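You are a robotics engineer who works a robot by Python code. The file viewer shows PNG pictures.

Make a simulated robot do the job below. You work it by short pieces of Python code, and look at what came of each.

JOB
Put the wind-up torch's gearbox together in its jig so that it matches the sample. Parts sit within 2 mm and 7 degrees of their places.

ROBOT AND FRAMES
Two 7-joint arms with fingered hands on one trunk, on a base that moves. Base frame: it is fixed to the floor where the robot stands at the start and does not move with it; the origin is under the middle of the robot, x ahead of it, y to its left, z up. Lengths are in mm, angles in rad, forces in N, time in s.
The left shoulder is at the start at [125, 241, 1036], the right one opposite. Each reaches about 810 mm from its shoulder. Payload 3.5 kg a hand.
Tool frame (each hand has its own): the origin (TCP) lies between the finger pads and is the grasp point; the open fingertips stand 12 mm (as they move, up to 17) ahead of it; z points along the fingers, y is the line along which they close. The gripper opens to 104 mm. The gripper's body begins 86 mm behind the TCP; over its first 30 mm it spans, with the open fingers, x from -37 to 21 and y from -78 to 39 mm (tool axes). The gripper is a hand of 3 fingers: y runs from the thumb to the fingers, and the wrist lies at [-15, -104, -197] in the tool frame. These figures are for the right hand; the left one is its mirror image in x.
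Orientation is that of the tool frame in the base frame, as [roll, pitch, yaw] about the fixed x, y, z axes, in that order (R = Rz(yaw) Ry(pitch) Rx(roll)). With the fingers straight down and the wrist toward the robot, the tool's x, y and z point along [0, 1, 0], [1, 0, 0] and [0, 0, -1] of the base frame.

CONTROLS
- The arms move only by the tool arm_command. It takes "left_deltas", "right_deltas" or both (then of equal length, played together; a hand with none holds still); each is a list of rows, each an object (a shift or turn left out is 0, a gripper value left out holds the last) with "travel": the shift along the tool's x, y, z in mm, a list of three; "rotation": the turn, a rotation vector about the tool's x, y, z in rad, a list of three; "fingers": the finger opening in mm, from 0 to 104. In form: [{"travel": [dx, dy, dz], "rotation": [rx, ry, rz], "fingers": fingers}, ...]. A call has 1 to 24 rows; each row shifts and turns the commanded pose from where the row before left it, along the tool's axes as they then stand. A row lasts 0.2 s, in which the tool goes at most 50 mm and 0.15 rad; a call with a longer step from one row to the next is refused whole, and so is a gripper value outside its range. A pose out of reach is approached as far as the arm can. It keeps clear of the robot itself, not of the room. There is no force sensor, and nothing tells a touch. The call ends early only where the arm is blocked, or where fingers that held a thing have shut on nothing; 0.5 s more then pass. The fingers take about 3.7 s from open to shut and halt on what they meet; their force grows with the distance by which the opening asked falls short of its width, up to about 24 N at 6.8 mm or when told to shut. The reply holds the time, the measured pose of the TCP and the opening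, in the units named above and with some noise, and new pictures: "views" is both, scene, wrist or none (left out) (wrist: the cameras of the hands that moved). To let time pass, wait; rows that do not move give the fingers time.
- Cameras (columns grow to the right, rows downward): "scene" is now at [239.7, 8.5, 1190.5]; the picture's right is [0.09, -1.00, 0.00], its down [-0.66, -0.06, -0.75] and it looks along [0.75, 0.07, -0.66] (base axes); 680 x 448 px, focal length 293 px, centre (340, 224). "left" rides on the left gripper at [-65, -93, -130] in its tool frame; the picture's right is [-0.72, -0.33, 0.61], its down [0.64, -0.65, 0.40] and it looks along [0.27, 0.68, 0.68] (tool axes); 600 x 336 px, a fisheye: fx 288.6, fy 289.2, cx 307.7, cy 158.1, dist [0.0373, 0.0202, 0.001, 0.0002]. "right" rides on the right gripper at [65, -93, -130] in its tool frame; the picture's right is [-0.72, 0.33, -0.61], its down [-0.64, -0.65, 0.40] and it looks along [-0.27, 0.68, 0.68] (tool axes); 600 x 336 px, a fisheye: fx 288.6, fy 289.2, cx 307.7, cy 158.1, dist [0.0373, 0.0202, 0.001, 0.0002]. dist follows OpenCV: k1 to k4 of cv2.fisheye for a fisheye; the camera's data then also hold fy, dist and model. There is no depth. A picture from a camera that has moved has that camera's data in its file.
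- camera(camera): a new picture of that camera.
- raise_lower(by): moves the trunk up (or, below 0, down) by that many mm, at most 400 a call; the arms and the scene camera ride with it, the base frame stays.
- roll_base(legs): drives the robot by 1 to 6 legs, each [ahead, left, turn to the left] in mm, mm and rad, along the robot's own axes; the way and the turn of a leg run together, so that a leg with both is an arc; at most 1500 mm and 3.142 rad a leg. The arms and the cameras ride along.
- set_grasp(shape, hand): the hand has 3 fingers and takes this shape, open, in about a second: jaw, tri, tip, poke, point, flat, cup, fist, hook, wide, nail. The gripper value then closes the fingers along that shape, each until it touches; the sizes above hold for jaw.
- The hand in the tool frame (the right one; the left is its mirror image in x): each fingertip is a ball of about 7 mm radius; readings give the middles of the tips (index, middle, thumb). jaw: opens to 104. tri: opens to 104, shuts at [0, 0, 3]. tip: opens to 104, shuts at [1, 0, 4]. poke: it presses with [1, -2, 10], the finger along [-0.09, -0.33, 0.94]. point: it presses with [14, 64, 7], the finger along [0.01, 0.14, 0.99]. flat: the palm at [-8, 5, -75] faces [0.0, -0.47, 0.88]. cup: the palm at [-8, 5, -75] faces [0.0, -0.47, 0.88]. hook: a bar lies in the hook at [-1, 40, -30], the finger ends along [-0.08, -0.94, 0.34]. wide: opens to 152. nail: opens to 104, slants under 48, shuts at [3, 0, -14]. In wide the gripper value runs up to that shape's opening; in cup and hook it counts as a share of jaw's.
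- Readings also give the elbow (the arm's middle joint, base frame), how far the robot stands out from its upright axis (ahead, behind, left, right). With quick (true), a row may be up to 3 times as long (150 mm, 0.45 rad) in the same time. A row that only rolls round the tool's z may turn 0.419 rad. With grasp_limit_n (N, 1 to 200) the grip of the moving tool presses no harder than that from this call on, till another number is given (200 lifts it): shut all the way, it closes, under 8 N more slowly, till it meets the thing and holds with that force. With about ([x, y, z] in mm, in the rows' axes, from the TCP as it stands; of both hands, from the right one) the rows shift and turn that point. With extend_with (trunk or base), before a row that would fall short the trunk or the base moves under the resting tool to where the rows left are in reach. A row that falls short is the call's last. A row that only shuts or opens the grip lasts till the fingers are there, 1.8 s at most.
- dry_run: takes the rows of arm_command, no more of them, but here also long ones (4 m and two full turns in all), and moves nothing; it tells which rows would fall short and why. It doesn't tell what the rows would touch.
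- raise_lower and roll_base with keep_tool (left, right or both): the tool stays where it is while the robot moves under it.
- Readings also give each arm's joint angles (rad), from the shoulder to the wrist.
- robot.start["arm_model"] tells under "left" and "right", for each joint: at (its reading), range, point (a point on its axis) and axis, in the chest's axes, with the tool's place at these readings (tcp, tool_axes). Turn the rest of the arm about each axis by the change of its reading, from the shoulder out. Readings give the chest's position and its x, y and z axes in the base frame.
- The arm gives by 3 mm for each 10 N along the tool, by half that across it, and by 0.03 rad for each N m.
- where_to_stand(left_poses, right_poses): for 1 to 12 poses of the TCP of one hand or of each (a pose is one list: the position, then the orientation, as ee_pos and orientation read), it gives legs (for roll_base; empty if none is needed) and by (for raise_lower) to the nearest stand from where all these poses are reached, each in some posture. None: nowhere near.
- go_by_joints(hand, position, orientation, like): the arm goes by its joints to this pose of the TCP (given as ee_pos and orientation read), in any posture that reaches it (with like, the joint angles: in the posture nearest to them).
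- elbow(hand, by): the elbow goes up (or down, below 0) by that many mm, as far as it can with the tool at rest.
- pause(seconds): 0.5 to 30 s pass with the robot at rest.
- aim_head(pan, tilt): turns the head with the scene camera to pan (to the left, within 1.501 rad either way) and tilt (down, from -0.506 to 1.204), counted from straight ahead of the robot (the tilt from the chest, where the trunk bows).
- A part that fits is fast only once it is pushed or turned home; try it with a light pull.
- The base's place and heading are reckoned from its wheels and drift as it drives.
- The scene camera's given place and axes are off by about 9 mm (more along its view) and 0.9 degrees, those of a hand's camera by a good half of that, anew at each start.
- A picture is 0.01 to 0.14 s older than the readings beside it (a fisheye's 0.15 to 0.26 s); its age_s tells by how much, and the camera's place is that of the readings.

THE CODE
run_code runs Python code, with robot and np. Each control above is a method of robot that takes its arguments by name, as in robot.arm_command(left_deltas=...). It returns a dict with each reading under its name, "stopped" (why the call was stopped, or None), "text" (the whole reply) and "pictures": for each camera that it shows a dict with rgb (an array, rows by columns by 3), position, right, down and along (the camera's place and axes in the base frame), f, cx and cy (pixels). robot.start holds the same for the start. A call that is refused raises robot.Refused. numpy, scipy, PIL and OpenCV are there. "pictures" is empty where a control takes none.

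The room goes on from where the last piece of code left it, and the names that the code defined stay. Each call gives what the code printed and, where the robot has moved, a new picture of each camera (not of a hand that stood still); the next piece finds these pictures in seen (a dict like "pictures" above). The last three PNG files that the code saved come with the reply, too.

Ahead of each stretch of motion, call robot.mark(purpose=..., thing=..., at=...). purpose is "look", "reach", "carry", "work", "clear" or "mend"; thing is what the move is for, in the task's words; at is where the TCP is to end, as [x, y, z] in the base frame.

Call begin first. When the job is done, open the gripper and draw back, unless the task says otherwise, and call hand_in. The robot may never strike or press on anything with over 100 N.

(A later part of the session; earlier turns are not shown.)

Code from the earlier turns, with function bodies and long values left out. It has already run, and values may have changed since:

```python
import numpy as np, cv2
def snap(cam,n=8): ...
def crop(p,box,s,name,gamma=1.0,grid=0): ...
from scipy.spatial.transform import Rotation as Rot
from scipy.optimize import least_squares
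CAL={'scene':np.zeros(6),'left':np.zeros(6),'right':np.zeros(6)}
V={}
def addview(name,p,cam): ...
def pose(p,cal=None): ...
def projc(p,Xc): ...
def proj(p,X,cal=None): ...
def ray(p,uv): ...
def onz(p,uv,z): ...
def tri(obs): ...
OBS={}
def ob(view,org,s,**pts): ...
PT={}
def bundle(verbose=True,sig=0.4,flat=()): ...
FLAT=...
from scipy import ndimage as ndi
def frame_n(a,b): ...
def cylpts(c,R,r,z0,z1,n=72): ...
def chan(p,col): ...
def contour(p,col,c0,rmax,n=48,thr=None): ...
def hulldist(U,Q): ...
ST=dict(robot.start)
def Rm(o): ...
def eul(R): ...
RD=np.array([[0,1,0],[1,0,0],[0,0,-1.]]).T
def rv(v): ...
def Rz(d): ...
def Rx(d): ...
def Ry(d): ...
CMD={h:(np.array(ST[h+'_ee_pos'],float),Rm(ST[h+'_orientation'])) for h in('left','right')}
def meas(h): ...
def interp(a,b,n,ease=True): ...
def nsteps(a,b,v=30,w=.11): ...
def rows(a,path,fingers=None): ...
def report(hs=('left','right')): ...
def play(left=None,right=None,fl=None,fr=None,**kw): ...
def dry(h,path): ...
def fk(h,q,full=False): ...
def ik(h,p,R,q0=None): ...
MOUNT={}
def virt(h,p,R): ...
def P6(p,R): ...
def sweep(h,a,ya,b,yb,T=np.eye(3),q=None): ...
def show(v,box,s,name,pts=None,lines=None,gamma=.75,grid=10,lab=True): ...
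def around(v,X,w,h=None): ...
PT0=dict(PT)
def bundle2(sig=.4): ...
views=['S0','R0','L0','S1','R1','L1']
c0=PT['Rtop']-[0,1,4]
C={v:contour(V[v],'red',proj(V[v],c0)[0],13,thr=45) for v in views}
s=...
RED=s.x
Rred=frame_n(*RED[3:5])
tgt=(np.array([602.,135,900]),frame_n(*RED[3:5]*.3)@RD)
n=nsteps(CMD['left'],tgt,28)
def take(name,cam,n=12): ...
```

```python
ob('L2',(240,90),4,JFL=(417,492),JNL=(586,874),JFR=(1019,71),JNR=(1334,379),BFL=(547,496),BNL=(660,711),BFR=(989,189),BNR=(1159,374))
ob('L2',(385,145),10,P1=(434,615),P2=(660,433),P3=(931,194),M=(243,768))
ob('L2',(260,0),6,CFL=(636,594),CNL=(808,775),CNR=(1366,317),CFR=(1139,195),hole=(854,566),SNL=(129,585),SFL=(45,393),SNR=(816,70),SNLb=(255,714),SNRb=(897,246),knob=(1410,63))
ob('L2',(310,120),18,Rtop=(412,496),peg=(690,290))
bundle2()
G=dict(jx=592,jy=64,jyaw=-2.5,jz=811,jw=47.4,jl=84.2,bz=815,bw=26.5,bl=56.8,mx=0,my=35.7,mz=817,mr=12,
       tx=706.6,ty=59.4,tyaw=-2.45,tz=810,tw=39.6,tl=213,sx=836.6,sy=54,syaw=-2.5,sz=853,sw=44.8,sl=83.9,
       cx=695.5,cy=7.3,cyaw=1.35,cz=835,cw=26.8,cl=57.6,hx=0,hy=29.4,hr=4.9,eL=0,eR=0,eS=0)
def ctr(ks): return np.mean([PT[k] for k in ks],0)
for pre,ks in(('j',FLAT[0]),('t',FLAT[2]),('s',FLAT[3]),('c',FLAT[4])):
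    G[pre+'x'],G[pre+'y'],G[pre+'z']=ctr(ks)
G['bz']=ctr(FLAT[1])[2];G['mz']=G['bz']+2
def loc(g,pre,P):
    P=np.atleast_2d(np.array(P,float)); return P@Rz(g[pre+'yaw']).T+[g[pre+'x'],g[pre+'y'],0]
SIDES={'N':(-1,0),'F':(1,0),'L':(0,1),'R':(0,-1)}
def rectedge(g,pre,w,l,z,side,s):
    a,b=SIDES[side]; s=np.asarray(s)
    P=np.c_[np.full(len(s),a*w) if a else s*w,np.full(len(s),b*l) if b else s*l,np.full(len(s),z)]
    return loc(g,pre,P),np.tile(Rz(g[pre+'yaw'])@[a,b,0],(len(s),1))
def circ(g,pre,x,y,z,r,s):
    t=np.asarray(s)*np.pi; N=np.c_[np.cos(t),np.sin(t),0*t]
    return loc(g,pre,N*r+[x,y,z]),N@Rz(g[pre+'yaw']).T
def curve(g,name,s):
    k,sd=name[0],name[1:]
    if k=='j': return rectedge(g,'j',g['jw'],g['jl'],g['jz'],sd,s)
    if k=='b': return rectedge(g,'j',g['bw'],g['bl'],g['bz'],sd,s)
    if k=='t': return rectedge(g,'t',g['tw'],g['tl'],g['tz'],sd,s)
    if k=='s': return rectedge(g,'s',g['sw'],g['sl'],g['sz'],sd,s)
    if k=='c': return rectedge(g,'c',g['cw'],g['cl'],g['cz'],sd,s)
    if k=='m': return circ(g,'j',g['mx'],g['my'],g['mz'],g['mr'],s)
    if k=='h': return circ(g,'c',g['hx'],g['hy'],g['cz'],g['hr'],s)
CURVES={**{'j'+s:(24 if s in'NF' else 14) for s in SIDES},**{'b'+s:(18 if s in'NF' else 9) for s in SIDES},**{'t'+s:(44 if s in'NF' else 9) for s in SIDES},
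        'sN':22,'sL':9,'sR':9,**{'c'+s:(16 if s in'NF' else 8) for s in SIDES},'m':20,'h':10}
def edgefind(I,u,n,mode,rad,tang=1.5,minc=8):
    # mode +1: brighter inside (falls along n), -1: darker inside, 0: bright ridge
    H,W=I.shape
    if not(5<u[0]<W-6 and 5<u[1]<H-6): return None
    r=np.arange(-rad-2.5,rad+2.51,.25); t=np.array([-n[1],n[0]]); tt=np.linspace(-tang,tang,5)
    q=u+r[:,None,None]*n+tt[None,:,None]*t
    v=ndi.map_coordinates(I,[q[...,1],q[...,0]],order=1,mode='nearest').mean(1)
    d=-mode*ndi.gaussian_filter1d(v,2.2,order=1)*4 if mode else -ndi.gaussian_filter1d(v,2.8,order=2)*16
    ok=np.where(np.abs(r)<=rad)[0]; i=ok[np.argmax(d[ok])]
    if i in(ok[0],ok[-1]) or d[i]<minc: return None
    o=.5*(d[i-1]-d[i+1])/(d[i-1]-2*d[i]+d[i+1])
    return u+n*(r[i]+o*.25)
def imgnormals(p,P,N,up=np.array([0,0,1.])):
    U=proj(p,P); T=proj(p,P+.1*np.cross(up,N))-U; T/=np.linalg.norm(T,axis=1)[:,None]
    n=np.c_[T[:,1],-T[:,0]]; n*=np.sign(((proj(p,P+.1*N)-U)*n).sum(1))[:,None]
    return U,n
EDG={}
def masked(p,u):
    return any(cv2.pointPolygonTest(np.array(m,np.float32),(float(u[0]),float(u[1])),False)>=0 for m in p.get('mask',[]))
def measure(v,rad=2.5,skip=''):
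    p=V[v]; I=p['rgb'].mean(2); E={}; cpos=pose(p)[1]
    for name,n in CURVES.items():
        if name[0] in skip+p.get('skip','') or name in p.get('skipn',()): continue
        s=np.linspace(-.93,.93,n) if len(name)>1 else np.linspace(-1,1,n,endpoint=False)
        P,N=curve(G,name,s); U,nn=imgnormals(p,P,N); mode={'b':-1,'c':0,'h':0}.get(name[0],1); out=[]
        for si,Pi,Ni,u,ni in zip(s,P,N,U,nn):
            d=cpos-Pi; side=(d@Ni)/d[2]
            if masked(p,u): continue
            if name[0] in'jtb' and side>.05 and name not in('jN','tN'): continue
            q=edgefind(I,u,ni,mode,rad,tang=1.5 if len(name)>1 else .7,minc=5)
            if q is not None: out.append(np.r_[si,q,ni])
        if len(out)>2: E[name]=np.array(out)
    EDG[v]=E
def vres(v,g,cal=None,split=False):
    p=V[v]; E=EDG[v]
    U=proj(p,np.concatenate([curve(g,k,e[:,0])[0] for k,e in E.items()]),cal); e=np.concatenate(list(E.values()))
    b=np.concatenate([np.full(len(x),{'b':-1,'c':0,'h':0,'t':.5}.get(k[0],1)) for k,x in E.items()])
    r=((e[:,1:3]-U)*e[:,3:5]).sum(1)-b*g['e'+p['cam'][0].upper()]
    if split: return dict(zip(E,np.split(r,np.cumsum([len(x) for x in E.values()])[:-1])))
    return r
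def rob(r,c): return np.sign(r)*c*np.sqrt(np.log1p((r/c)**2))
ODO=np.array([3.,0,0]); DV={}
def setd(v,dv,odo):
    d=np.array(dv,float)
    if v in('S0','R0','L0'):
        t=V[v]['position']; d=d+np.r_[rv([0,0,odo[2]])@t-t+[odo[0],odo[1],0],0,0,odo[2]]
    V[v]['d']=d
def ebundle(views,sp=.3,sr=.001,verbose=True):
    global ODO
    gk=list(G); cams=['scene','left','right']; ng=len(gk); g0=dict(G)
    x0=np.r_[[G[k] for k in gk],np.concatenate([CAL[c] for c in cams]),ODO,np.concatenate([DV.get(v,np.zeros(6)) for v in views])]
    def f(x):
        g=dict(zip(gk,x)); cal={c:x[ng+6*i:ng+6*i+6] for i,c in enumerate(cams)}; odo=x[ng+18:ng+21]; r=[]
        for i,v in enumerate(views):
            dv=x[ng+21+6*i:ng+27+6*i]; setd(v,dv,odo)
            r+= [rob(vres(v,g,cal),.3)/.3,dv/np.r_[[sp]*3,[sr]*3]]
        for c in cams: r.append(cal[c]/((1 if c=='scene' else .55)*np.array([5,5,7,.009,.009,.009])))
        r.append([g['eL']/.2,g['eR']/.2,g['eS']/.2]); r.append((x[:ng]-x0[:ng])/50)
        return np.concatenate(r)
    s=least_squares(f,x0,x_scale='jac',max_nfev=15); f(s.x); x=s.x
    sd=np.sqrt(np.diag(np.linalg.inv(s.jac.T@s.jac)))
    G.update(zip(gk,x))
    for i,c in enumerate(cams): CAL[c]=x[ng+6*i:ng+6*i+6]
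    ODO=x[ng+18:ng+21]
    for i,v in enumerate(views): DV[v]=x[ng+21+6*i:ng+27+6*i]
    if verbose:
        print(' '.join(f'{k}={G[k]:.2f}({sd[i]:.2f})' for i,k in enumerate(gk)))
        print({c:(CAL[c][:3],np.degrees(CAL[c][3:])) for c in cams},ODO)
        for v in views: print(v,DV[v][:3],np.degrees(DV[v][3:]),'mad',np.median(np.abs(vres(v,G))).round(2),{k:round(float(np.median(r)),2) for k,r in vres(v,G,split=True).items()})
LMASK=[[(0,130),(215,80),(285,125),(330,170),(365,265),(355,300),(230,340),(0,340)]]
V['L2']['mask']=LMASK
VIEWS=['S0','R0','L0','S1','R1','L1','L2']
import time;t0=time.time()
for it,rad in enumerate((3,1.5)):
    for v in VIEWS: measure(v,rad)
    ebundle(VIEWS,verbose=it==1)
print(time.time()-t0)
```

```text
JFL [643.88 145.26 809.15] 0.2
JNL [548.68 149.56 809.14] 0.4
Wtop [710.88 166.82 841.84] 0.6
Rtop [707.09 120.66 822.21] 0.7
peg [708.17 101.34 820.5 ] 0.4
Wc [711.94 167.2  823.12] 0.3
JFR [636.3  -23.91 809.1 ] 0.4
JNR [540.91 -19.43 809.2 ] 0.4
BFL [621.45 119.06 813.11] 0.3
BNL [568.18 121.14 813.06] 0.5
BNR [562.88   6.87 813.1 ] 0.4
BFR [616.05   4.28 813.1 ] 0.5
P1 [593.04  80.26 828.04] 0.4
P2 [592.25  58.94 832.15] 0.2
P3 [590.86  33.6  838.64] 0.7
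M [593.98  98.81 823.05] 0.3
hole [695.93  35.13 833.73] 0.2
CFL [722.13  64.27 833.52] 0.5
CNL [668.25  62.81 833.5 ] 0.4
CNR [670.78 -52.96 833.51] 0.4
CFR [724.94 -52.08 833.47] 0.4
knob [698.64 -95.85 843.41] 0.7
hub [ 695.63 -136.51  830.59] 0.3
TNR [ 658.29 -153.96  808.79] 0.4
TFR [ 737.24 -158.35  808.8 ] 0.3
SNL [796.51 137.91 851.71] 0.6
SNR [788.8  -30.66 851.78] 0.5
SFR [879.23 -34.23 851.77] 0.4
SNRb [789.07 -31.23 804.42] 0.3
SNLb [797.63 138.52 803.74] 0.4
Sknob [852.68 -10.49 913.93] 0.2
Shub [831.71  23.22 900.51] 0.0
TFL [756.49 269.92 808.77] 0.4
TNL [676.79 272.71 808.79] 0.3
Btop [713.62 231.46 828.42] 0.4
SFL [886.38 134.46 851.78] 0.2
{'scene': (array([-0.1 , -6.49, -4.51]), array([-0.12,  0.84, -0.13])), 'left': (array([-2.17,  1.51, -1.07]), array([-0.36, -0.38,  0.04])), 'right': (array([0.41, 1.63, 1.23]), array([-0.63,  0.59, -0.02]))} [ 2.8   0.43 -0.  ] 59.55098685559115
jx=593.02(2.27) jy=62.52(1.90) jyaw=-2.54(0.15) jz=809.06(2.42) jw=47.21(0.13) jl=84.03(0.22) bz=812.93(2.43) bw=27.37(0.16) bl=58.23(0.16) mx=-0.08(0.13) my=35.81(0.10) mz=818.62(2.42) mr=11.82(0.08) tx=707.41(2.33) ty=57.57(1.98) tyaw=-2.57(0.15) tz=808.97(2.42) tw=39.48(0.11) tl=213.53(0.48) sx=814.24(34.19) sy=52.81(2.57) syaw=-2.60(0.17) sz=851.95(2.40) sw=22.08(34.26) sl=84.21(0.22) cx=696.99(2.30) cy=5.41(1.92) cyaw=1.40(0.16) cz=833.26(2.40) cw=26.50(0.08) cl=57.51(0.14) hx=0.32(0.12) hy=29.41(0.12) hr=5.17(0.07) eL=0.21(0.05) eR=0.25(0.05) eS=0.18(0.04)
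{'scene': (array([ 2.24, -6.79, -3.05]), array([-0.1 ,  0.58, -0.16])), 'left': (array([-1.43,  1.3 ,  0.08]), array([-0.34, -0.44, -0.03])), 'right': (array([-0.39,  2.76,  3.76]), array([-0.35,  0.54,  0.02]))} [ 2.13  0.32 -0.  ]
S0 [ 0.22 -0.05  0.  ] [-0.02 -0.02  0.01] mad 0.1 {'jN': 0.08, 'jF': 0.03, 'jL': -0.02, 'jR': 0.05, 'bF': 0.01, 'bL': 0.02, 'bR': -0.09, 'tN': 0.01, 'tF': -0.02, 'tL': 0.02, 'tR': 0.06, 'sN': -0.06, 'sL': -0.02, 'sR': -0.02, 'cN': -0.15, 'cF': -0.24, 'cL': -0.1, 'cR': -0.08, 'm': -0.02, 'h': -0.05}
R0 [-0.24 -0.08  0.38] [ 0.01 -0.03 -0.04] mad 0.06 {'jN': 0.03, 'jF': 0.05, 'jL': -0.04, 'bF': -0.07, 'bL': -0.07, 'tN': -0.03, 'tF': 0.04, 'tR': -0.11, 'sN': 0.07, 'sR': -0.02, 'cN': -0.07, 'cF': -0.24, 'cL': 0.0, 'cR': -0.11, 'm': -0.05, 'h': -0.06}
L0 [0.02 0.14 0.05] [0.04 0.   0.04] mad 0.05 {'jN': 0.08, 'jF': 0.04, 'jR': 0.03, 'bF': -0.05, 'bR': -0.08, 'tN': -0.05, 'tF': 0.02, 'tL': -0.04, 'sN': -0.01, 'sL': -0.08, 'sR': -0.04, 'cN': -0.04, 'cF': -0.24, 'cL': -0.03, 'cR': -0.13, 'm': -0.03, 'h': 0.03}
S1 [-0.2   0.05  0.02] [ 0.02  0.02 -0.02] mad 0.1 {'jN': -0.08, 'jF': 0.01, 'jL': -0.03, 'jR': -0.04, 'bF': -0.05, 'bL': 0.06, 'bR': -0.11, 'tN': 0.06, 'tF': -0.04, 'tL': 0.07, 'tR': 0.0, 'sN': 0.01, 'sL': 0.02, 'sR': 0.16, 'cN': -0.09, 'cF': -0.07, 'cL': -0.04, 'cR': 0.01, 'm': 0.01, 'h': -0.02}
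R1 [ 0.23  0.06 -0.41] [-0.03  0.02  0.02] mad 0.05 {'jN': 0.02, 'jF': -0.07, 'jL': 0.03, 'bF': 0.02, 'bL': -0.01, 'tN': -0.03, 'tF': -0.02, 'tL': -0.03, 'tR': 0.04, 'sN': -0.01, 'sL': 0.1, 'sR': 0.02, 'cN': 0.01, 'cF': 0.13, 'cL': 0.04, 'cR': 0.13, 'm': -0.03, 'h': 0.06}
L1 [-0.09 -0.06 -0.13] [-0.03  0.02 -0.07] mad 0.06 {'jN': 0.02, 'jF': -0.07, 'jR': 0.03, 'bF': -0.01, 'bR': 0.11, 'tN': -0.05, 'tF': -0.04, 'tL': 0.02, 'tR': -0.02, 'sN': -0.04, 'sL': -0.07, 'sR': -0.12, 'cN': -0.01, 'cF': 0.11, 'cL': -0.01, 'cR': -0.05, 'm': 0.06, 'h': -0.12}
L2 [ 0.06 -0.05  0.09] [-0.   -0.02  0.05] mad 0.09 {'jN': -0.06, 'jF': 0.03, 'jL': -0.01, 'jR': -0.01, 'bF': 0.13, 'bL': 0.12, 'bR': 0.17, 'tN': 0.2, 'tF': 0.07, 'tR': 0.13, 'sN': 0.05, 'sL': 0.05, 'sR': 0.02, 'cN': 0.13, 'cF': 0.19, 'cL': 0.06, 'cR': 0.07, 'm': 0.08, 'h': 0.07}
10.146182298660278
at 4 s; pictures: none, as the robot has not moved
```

```python
NOM={'left':np.array([-65,-93,-130.]),'right':np.array([65,-93,-130.])}
# mount as averaged from the readings so far
MOUNT['left']=(np.array([-64.6,-93.1,-128.7]),MOUNT['left'][1]@rv(np.radians([-.05,-.05,.013])))
def toolof(v):
    p=V[v]; h=p['cam']; R=p['R']@MOUNT[h][1].T; t=p['position']-R@MOUNT[h][0]
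    d=p.get('d',np.zeros(6)); Q=rv(d[3:]); return Q@(t-p['position'])+p['position']+d[:3],Q@R
def sph(v,c,r=7):
    d=c-pose(V[v])[1]; d/=np.linalg.norm(d); a=np.cross(d,[0,0,1]);a/=np.linalg.norm(a);b=np.cross(d,a)
    t=np.linspace(0,2*np.pi,40); return c+r*(np.cos(t)[:,None]*a+np.sin(t)[:,None]*b)
def ring(c,R,r,z=0):
    t=np.linspace(0,2*np.pi,60); return np.c_[r*np.cos(t),r*np.sin(t),z+0*t]@R.T+c
def tips(v,ft=None):
    t,R=toolof(v); return np.array(ft or V[v]['st'][V[v]['cam']+'_fingertips'])@R.T+t
show('L2',[240,120,400,310],6,'a.png',lines=[sph('L2',c) for c in tips('L2')],gamma=.6)
show('L1',[240,110,400,336],5,'b.png',lines=[sph('L1',c) for c in tips('L1',robot.start['left_fingertips'])],gamma=.6)
def silh(v,col,c,R,r,z0,z1,rad=2.5,n=60,mode=1,minc=6):
    p=V[v]; I=chan(p,col); U=proj(p,cylpts(c,R,r,z0,z1,180)); out=[]
    for t in np.linspace(0,2*np.pi,n,endpoint=False):
        d=np.array([np.cos(t),np.sin(t)]); u=U[np.argmax(U@d)]
        if masked(p,u): continue
        q=edgefind(I,u,d,mode,rad,.7,minc)
        if q is not None: out.append(q)
    return np.array(out).reshape(-1,2)
def fitdisc(views,col,x0,fix={},its=2,verbose=True):
    x=np.array(x0,float)
    for k,val in fix.items(): x[k]=val
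    free=[i for i in range(len(x)) if i not in fix]
    for it in range(its):
        C={v:silh(v,col,x[:3],frame_n(x[3],x[4]),x[5],-x[6]/2,x[6]/2,3 if it==0 else 1.5) for v in views}
        def f(y):
            z=x.copy();z[free]=y; P=cylpts(z[:3],frame_n(z[3],z[4]),z[5],-z[6]/2,z[6]/2,120)
            return np.concatenate([hulldist(proj(V[v],P),C[v])-z[7] for v in views if len(C[v])])
        s=least_squares(f,x[free],loss='soft_l1',f_scale=.2,x_scale=np.array([1,1,1,.05,.05,1,1,1])[free]); x[free]=s.x
    if verbose: print(col,x,'tilt',np.degrees(x[3:5]),'rms',np.std(s.fun).round(2),len(s.fun),'sd',np.sqrt(np.diag(np.linalg.pinv(s.jac.T@s.jac)))*np.std(s.fun))
    return x
RED=fitdisc(VIEWS,'red',[708,118.5,817.5,-.34,-.05,15,3,0])
RED=fitdisc(VIEWS,'red',RED,{6:3})
BLU=fitdisc(VIEWS[:-1],'blue',[714,231,824,0,0,17,3,0],{3:0,4:0,6:3})
WHT=fitdisc(VIEWS[:-1],'white',[712,167,823,0,0,21,0,0],{3:0,4:0,6:0.01})
show('L2',[310,120,370,170],18,'c.png',lines=[ring(RED[:3],frame_n(*RED[3:5]),r,z) for r,z in((RED[5],1.5),(RED[5],-1.5),(4,1.5),(4,5),(1.6,5))])
```

```text
a.png box [240, 120, 400, 310] s 6
b.png box [240, 110, 400, 336] s 5
red [707.76 118.47 817.84  -0.38  -0.08  14.66   0.99  -0.12] tilt [-22.02  -4.39] rms 0.15 420 sd [0.06 0.02 0.06 0.01 0.01 0.06 0.25 0.04]
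red [707.79 118.46 817.78  -0.42  -0.03  14.53   3.    -0.19] tilt [-24.2   -1.52] rms 0.16 420 sd [0.06 0.03 0.08 0.   0.   0.07 0.04]
blue [715.42 231.56 822.41   0.     0.    18.19   3.    -0.89] tilt [0. 0.] rms 0.12 311 sd [0.05 0.03 0.06 0.1  0.05]
white [712.43 166.9  823.06   0.     0.    20.87   0.01   0.19] tilt [0. 0.] rms 0.16 357 sd [0.06 0.03 0.07 0.13 0.07]
c.png box [310, 120, 370, 170] s 18
at 4 s; pictures: a.png, b.png, c.png
```

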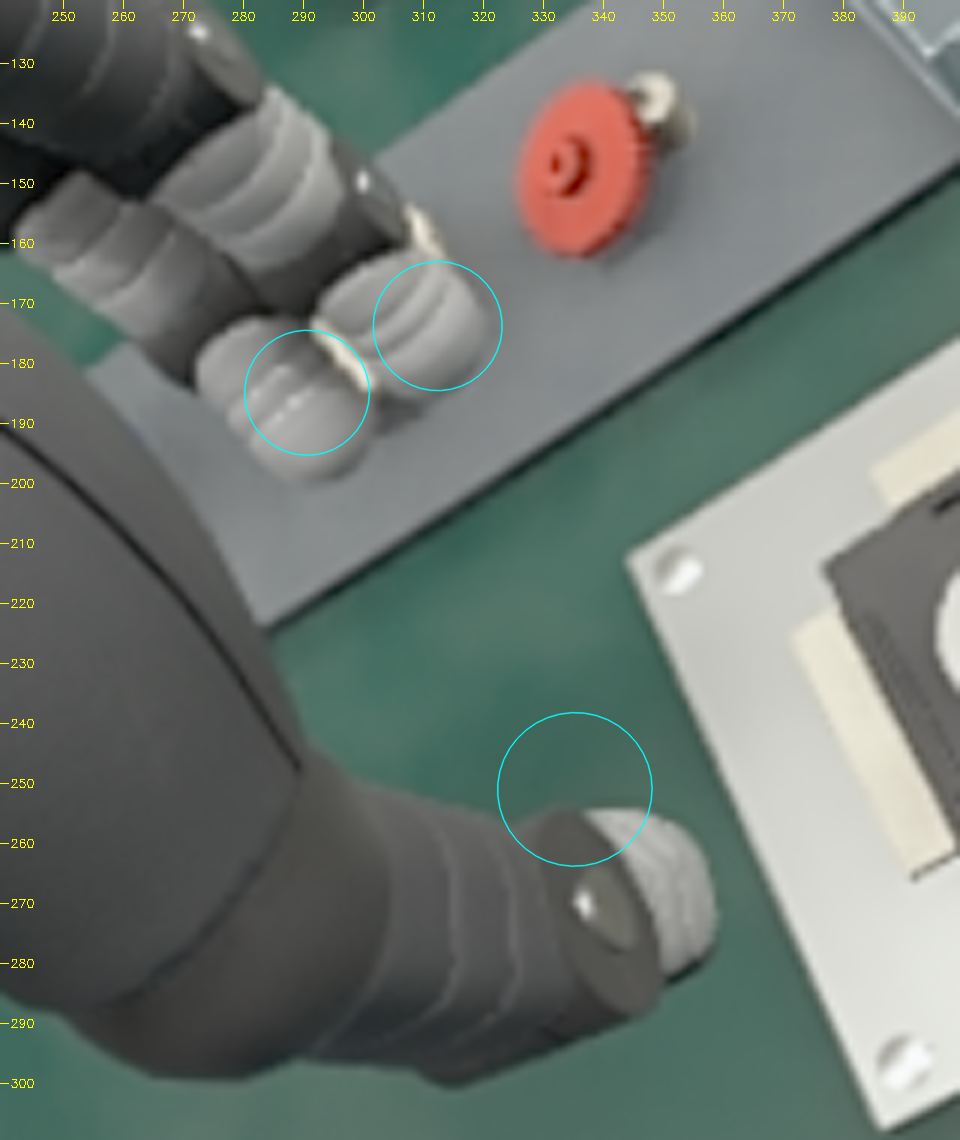

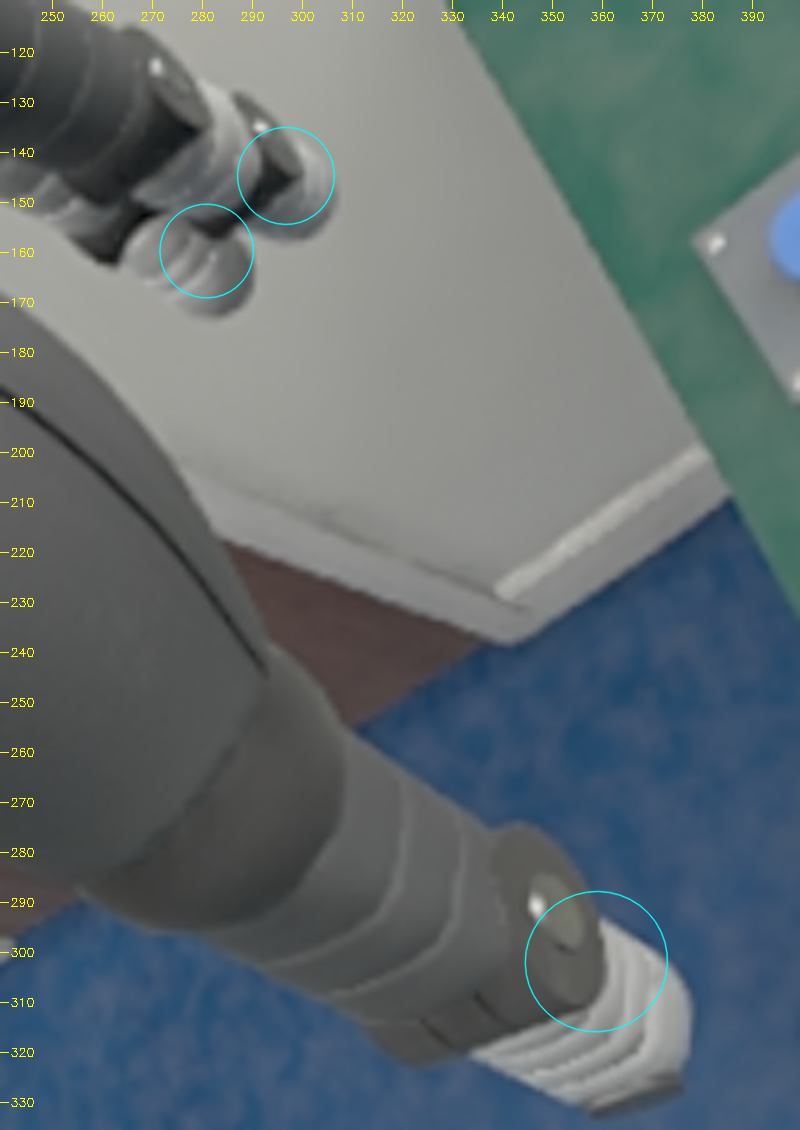

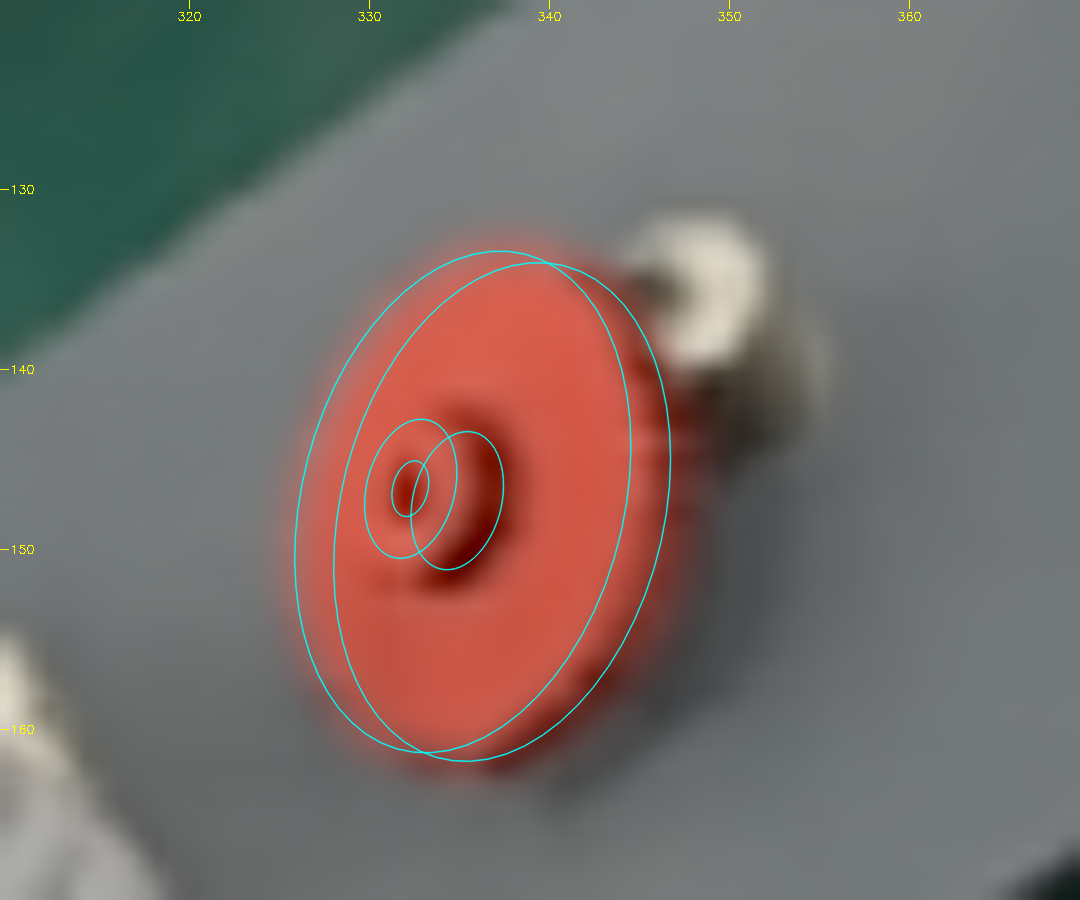

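```python
r=robot.dry_run(left_deltas=[{'travel':[0,0,0]}]); print({k:v for k,v in r.items() if k!='pictures'})
print(tips('L2'),toolof('L2'),CMD['left'])
take('L2b','left');take('S2b','scene',4);take('R2b','right')
show('L2b',[240,120,400,310],5,'a.png',lines=[sph('L2',c) for c in tips('L2')],gamma=.6)
show('S2b',[200,200,300,310],9,'b.png',lines=[sph('S2b',c) for c in tips('L2')],gamma=.6)
show('R2b',[0,0,200,200],5,'c.png',lines=[sph('R2b',c) for c in tips('L2')],gamma=.6)
```

```text
{'stopped': None, 'text': 'every row is in reach\nleft fingertips at the last pose, as now bent (base frame): [[629.0, 129.0, 897.0], [633.0, 146.0, 896.0], [574.0, 135.0, 897.0]]', 'every row is in reach': '', 'left fingertips at the last pose, as now bent (base frame)': [[629.0, 129.0, 897.0], [633.0, 146.0, 896.0], [574.0, 135.0, 897.0]]}
[[627.59 128.76 896.78]
 [631.05 145.88 897.1 ]
 [572.68 135.92 896.44]] (array([600.14, 135.76, 899.58]), array([[-0.  ,  1.  ,  0.01],
       [ 0.99,  0.  , -0.1 ],
       [-0.1 ,  0.01, -0.99]])) (array([602., 135., 900.]), array([[ 0.  ,  1.  ,  0.01],
       [ 0.99,  0.  , -0.1 ],
       [-0.1 ,  0.01, -0.99]]))
L2b [ 505.6   84.3 1033. ] in tool [ -63.64  -93.34 -129.59] [ 0.03  0.03 -0.03] in cmd [ -64.12  -94.59 -128.42]
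R2b [ 467.6  -76.6 1198.5] in tool [  66.18  -93.78 -129.82] [-0.08  0.07  0.13] in cmd [  66.28  -93.34 -129.92]
a.png box [240, 120, 400, 310] s 5
b.png box [200, 200, 300, 310] s 9
c.png box [0, 0, 200, 200] s 5
at 4 s; pictures: scene, a.png, b.png, c.png
```

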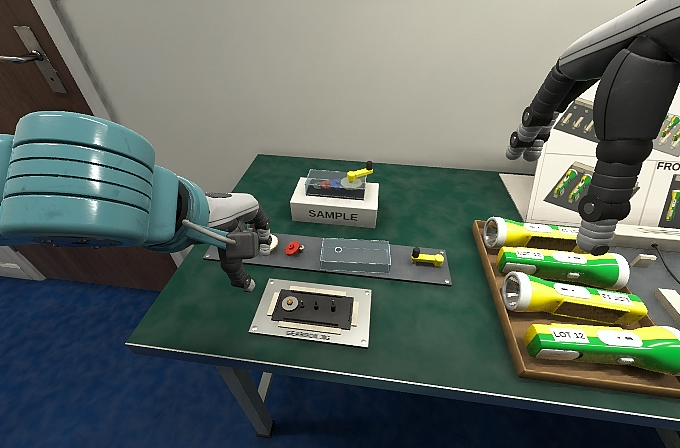

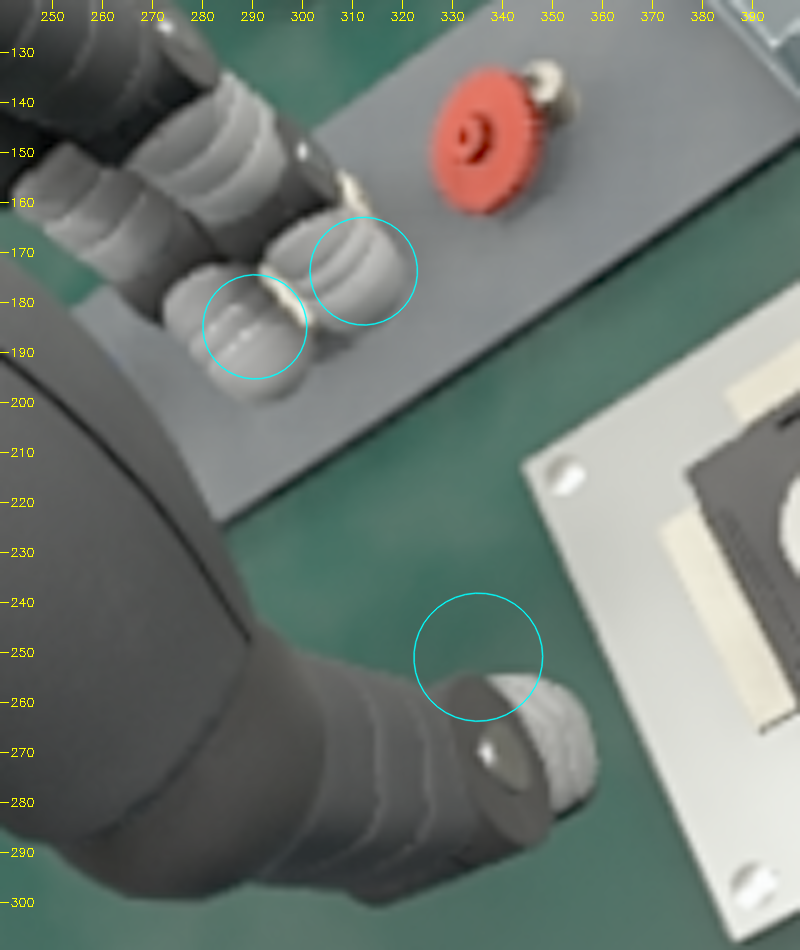

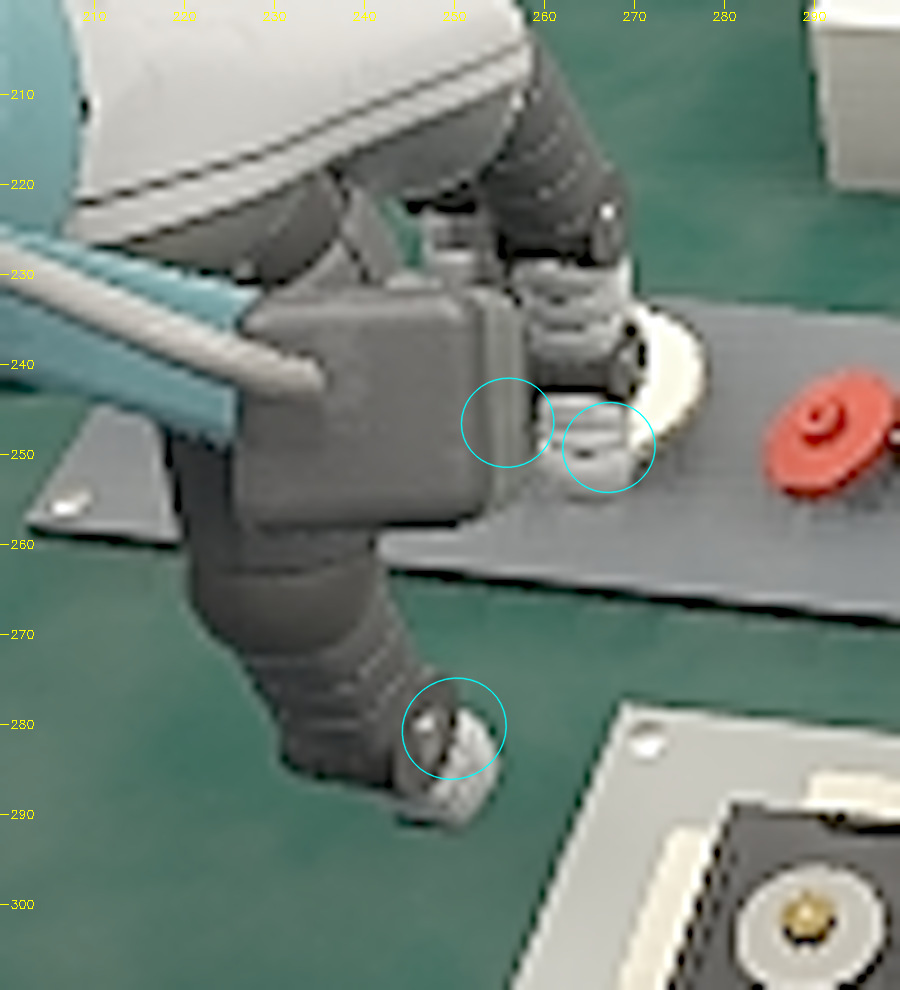

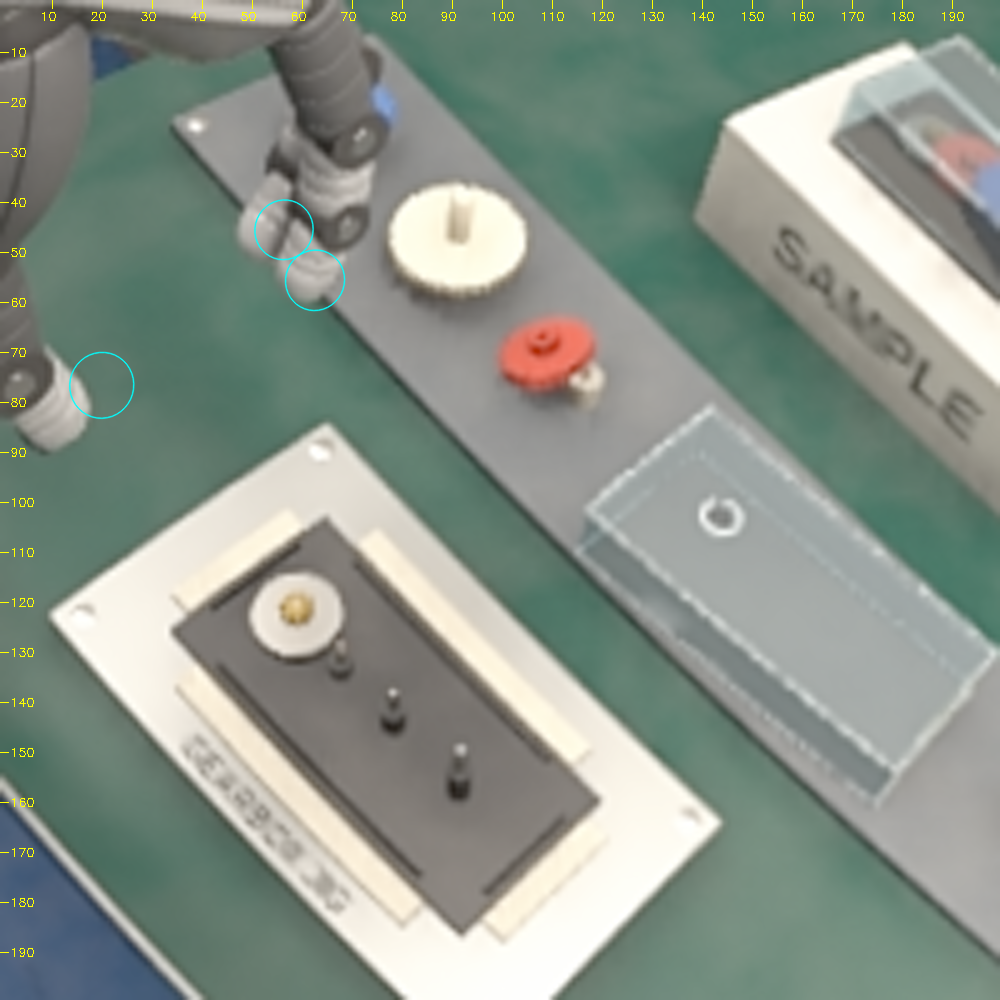

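```python
print([V[v]['age_s'] for v in('L2','L2b','S2b','R2b')])
t,R=toolof('L2')
for nm,o in(('thumb',{'L2':(345,268),'S2b':(249.5,285),'R2b':(11,83)}),('index',{'L2':(309,175),'S2b':(265.5,250),'R2b':(61.5,54)}),('middle',{'L2':(290,188),'R2b':(53,45)})):
    print(nm,R.T@(tri(o)-t))
r=robot.pause(seconds=.5); ST.update(r); report()
take('L2c','left');take('S2c','scene',4);take('R2c','right')
show('L2c',[240,120,400,310],5,'a.png',lines=[sph('L2c',c) for c in tips('L2c')],gamma=.6)
show('R2c',[0,0,200,200],5,'b.png',lines=[sph('R2c',c) for c in tips('L2c')],gamma=.6)
show('S2c',[490,90,660,270],5,'c.png',lines=[sph('S2c',c) for c in tips('R2c')],gamma=.6)
```

```text
[0.195, 0.195, 0.081, 0.21]
thumb [ -5.46 -41.64  -5.12]
index [-4.03 27.82  4.1 ]
middle [ 9.71 25.92 -2.06]
left [600.7 134.6 898.9] err [-1.3 -0.4 -1.1] [0.15 0.19 0.03] w 49.2 [[-6.1, 31.0, 4.0], [11.3, 30.9, 4.5], [0.2, -33.3, 3.1]] q [1.885, 0.833, -1.353, 2.367, 1.086, -1.595, 1.522]
right [ 562.1 -142.2 1069.9] err [1.  0.7 1.2] [0. 0. 0.] w 103.6 [[6.2, 57.6, 2.6], [-11.0, 59.0, 4.3], [-0.1, -59.2, 1.9]] q [2.192, 0.644, -1.011, 2.138, 1.539, -2.011, 1.414]
t 4.6 stopped None chest [217.8, -2.0, 1041.6] [112.8, -1.1, 0.005]
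L2c [ 505.9   84.1 1033.1] in tool [ -63.63  -93.44 -129.49] [ 0.06  0.03 -0.02] in cmd [ -64.33  -94.29 -128.5 ]
R2c [ 468.9  -77.1 1199.3] in tool [  65.08  -93.04 -129.52] [-0.08 -0.1  -0.  ] in cmd [  65.78  -92.04 -130.72]
a.png box [240, 120, 400, 310] s 5
b.png box [0, 0, 200, 200] s 5
c.png box [490, 90, 660, 270] s 5
at 5 s; pictures: scene, left, a.png, b.png, c.png
```

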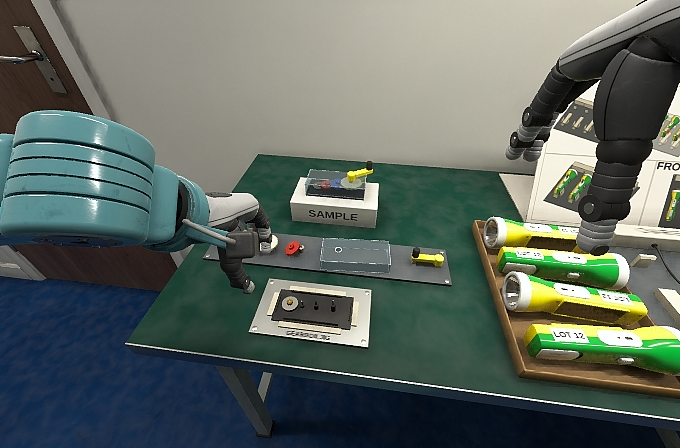

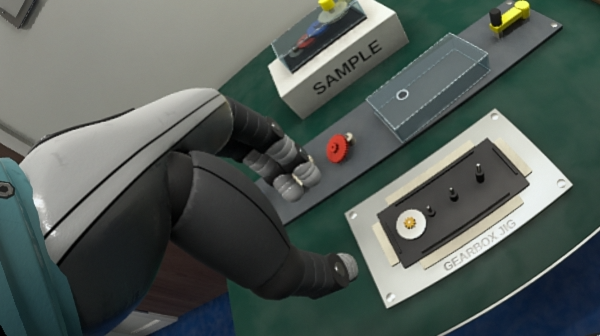

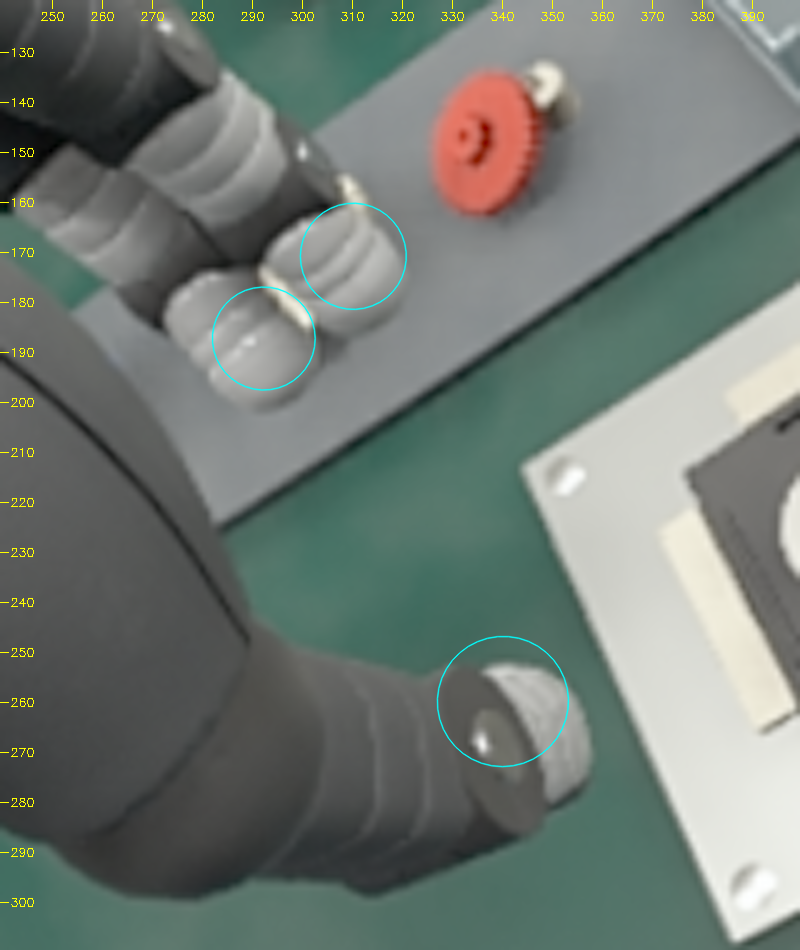

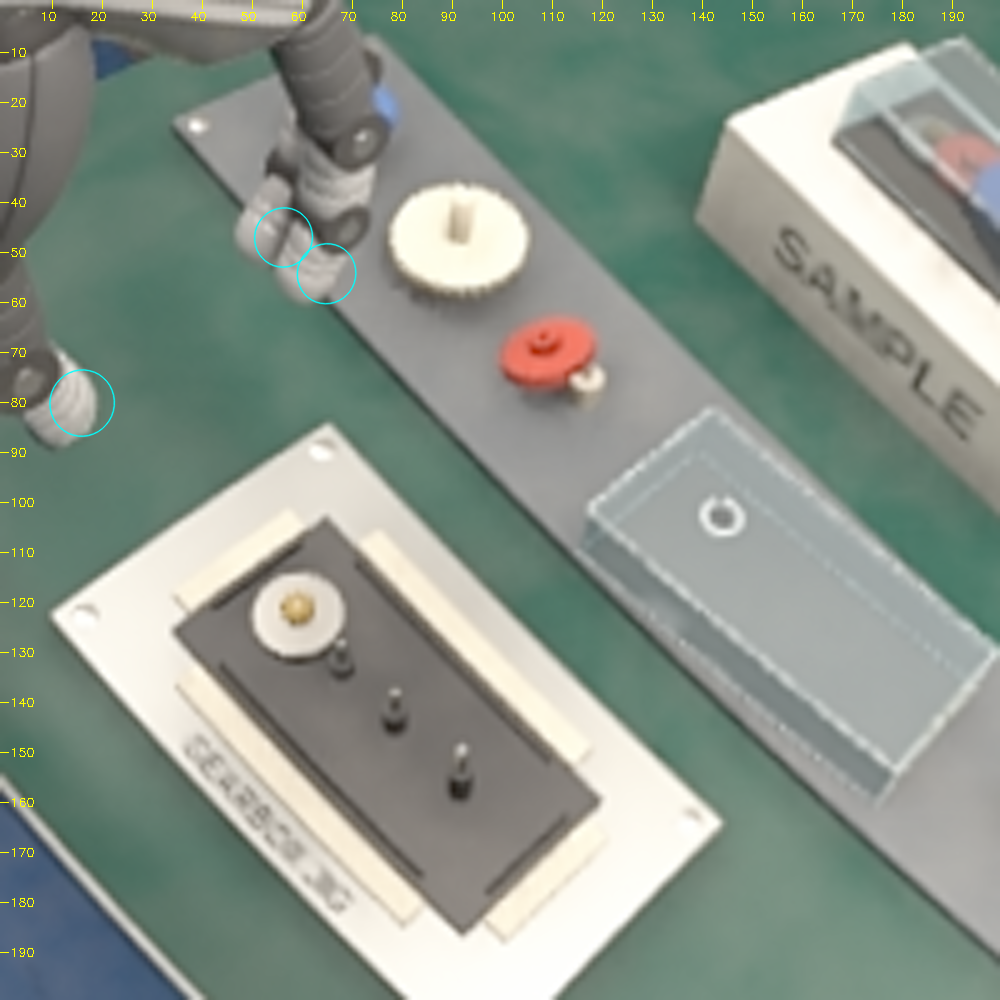

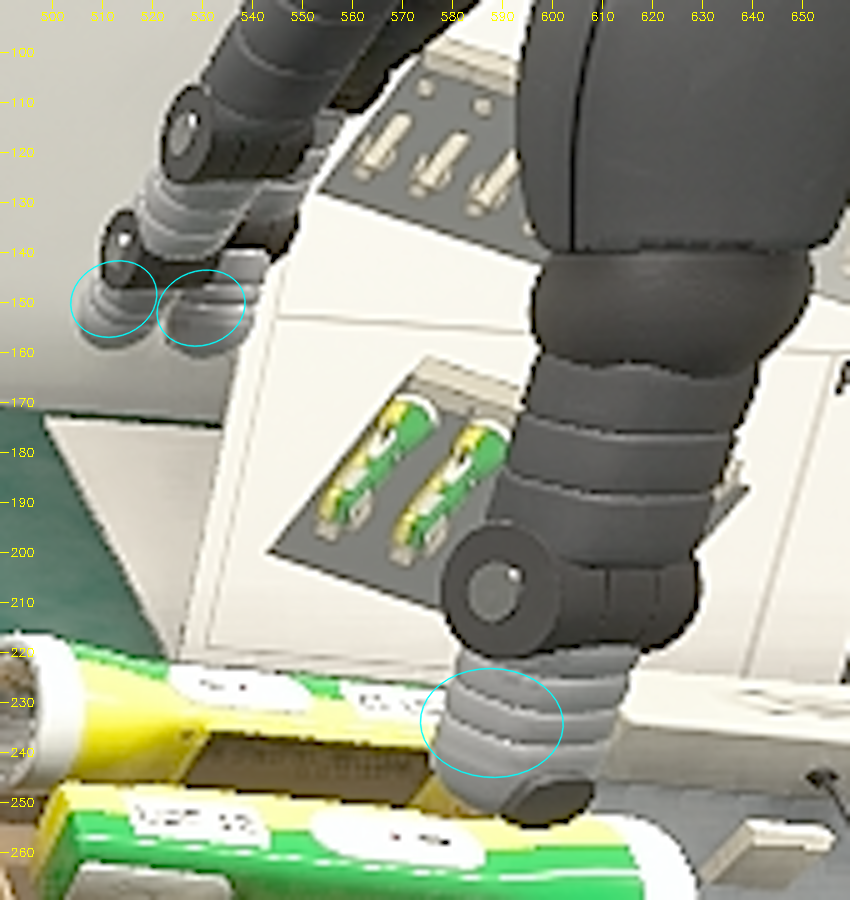

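```python
def localize(v,skip='',rads=(4,2,1.2),verbose=True):
    p=V[v]
    if 'mask' not in p and p['cam']=='left': p['mask']=LMASK
    p['skip']=p.get('skip','')+skip
    d=DV.get(v,np.zeros(6)).copy(); p['d']=d
    for rad in rads:
        measure(v,rad)
        def f(x):
            p['d']=x; return np.r_[rob(vres(v,G),.3 if rad<3 else 1)/.3,x/np.r_[[.7]*3,[.002]*3]]
        s=least_squares(f,d,x_scale=[1,1,1,.003,.003,.003]); d=s.x; p['d']=d
    DV[v]=d
    if verbose: print(v,'d',d[:3],np.degrees(d[3:]),'mad',np.median(np.abs(vres(v,G))).round(2),{k:(len(r),round(float(np.median(r)),2)) for k,r in vres(v,G,split=True).items()})
    if p['cam']!='scene' and 'cmd' in p:
        t,R=toolof(v); print('   tool',t,'minus cmd',t-p['cmd'][0],np.degrees(Rot.from_matrix(R@p['cmd'][1].T).as_rotvec()))
localize('L2c')
def corr(v,p,R):
    t,Q=toolof(v); c=V[v]['cmd']; return np.array(p)+c[0]-t, c[1]@Q.T@R
Rred=frame_n(np.radians(-22.5),np.radians(-3)); Rg=Rred@Rz(-15)@RD
cred=np.array([707.8,118.1,816.7]); pg=cred-Rg@[2.6,.2,6.1]
tgt=corr('L2c',pg+Rred[:,2]*30,Rg)
print(dry('left',[tgt,(pg,Rg)]))
robot.mark(purpose='reach',thing='red gear',at=[float(x) for x in pg])
path=interp(CMD['left'],tgt,6)
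r=play(left=path+[tgt],fl=42)
take('L3','left');take('S3','scene',4);take('R3','right')
localize('L3')
show('L3',[200,120,440,320],5,'a.png',lines=[sph('L3',c) for c in tips('L3')]+[ring(cred,Rred,14.6,1.5)],gamma=.7)
```

```text
L2c d [-0.44  0.14  0.02] [-0.03 -0.08  0.04] mad 0.09 {'jN': (24, -0.06), 'jF': (24, 0.06), 'jL': (11, 0.02), 'jR': (14, 0.01), 'bF': (18, 0.14), 'bL': (7, 0.1), 'bR': (7, 0.2), 'tN': (31, 0.17), 'tF': (19, 0.07), 'tR': (5, 0.08), 'sN': (22, 0.06), 'sL': (9, 0.1), 'sR': (6, 0.01), 'cN': (16, 0.08), 'cF': (16, 0.11), 'cL': (8, 0.11), 'cR': (8, 0.07), 'm': (20, 0.07), 'h': (10, 0.08)}
   tool [600.17 135.6  899.73] minus cmd [-1.83  0.6  -0.27] [0.07 0.07 0.04]
every row is in reach
left fingertips at the last pose, as now bent (base frame): [[736.0, 104.0, 827.0], [740.0, 119.0, 821.0], [675.0, 125.0, 816.0]]
left [706.6 128.4 851.3] err [-0.3  -0.62  0.13] [ 0.09 -0.12  0.24] w 42.1 [[-5.7, 28.3, 4.1], [10.6, 28.7, 3.6], [-0.7, -28.3, 3.0]] q [1.634, 0.934, -1.363, 1.986, 1.035, -0.864, 1.042]
t 6.4 stopped None chest [215.6, -1.2, 1042.5] [112.8, -1.1, 0.005]
L3 [594.2 141.8 978.4] in tool [ -63.05  -91.96 -128.59] [-0.36  0.19 -0.16] in cmd [ -64.34  -92.26 -128.05]
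R3 [ 468.9  -77.1 1199.4] in tool [  65.08  -93.04 -129.62] [-0.08 -0.09  0.01] in cmd [  65.78  -92.04 -130.82]
L3 d [-1.76 -2.4   2.92] [ 0.06 -0.16 -0.19] mad 0.1 {'jF': (24, 0.0), 'jR': (6, -0.04), 'bN': (4, 0.49), 'bF': (14, 0.35), 'bR': (4, 0.07), 'tN': (32, 0.04), 'tF': (17, 0.02), 'tR': (6, 0.06), 'sN': (17, 0.12), 'sR': (9, 0.04), 'cN': (16, 0.13), 'cF': (16, 0.37), 'cL': (8, 0.28), 'cR': (8, 0.01), 'm': (7, 0.14), 'h': (10, 0.15)}
   tool [705.74 126.95 853.21] minus cmd [-1.16 -2.07  2.03] [0.11 0.15 0.14]
a.png box [200, 120, 440, 320] s 5
at 6 s; pictures: scene, left, a.png
```

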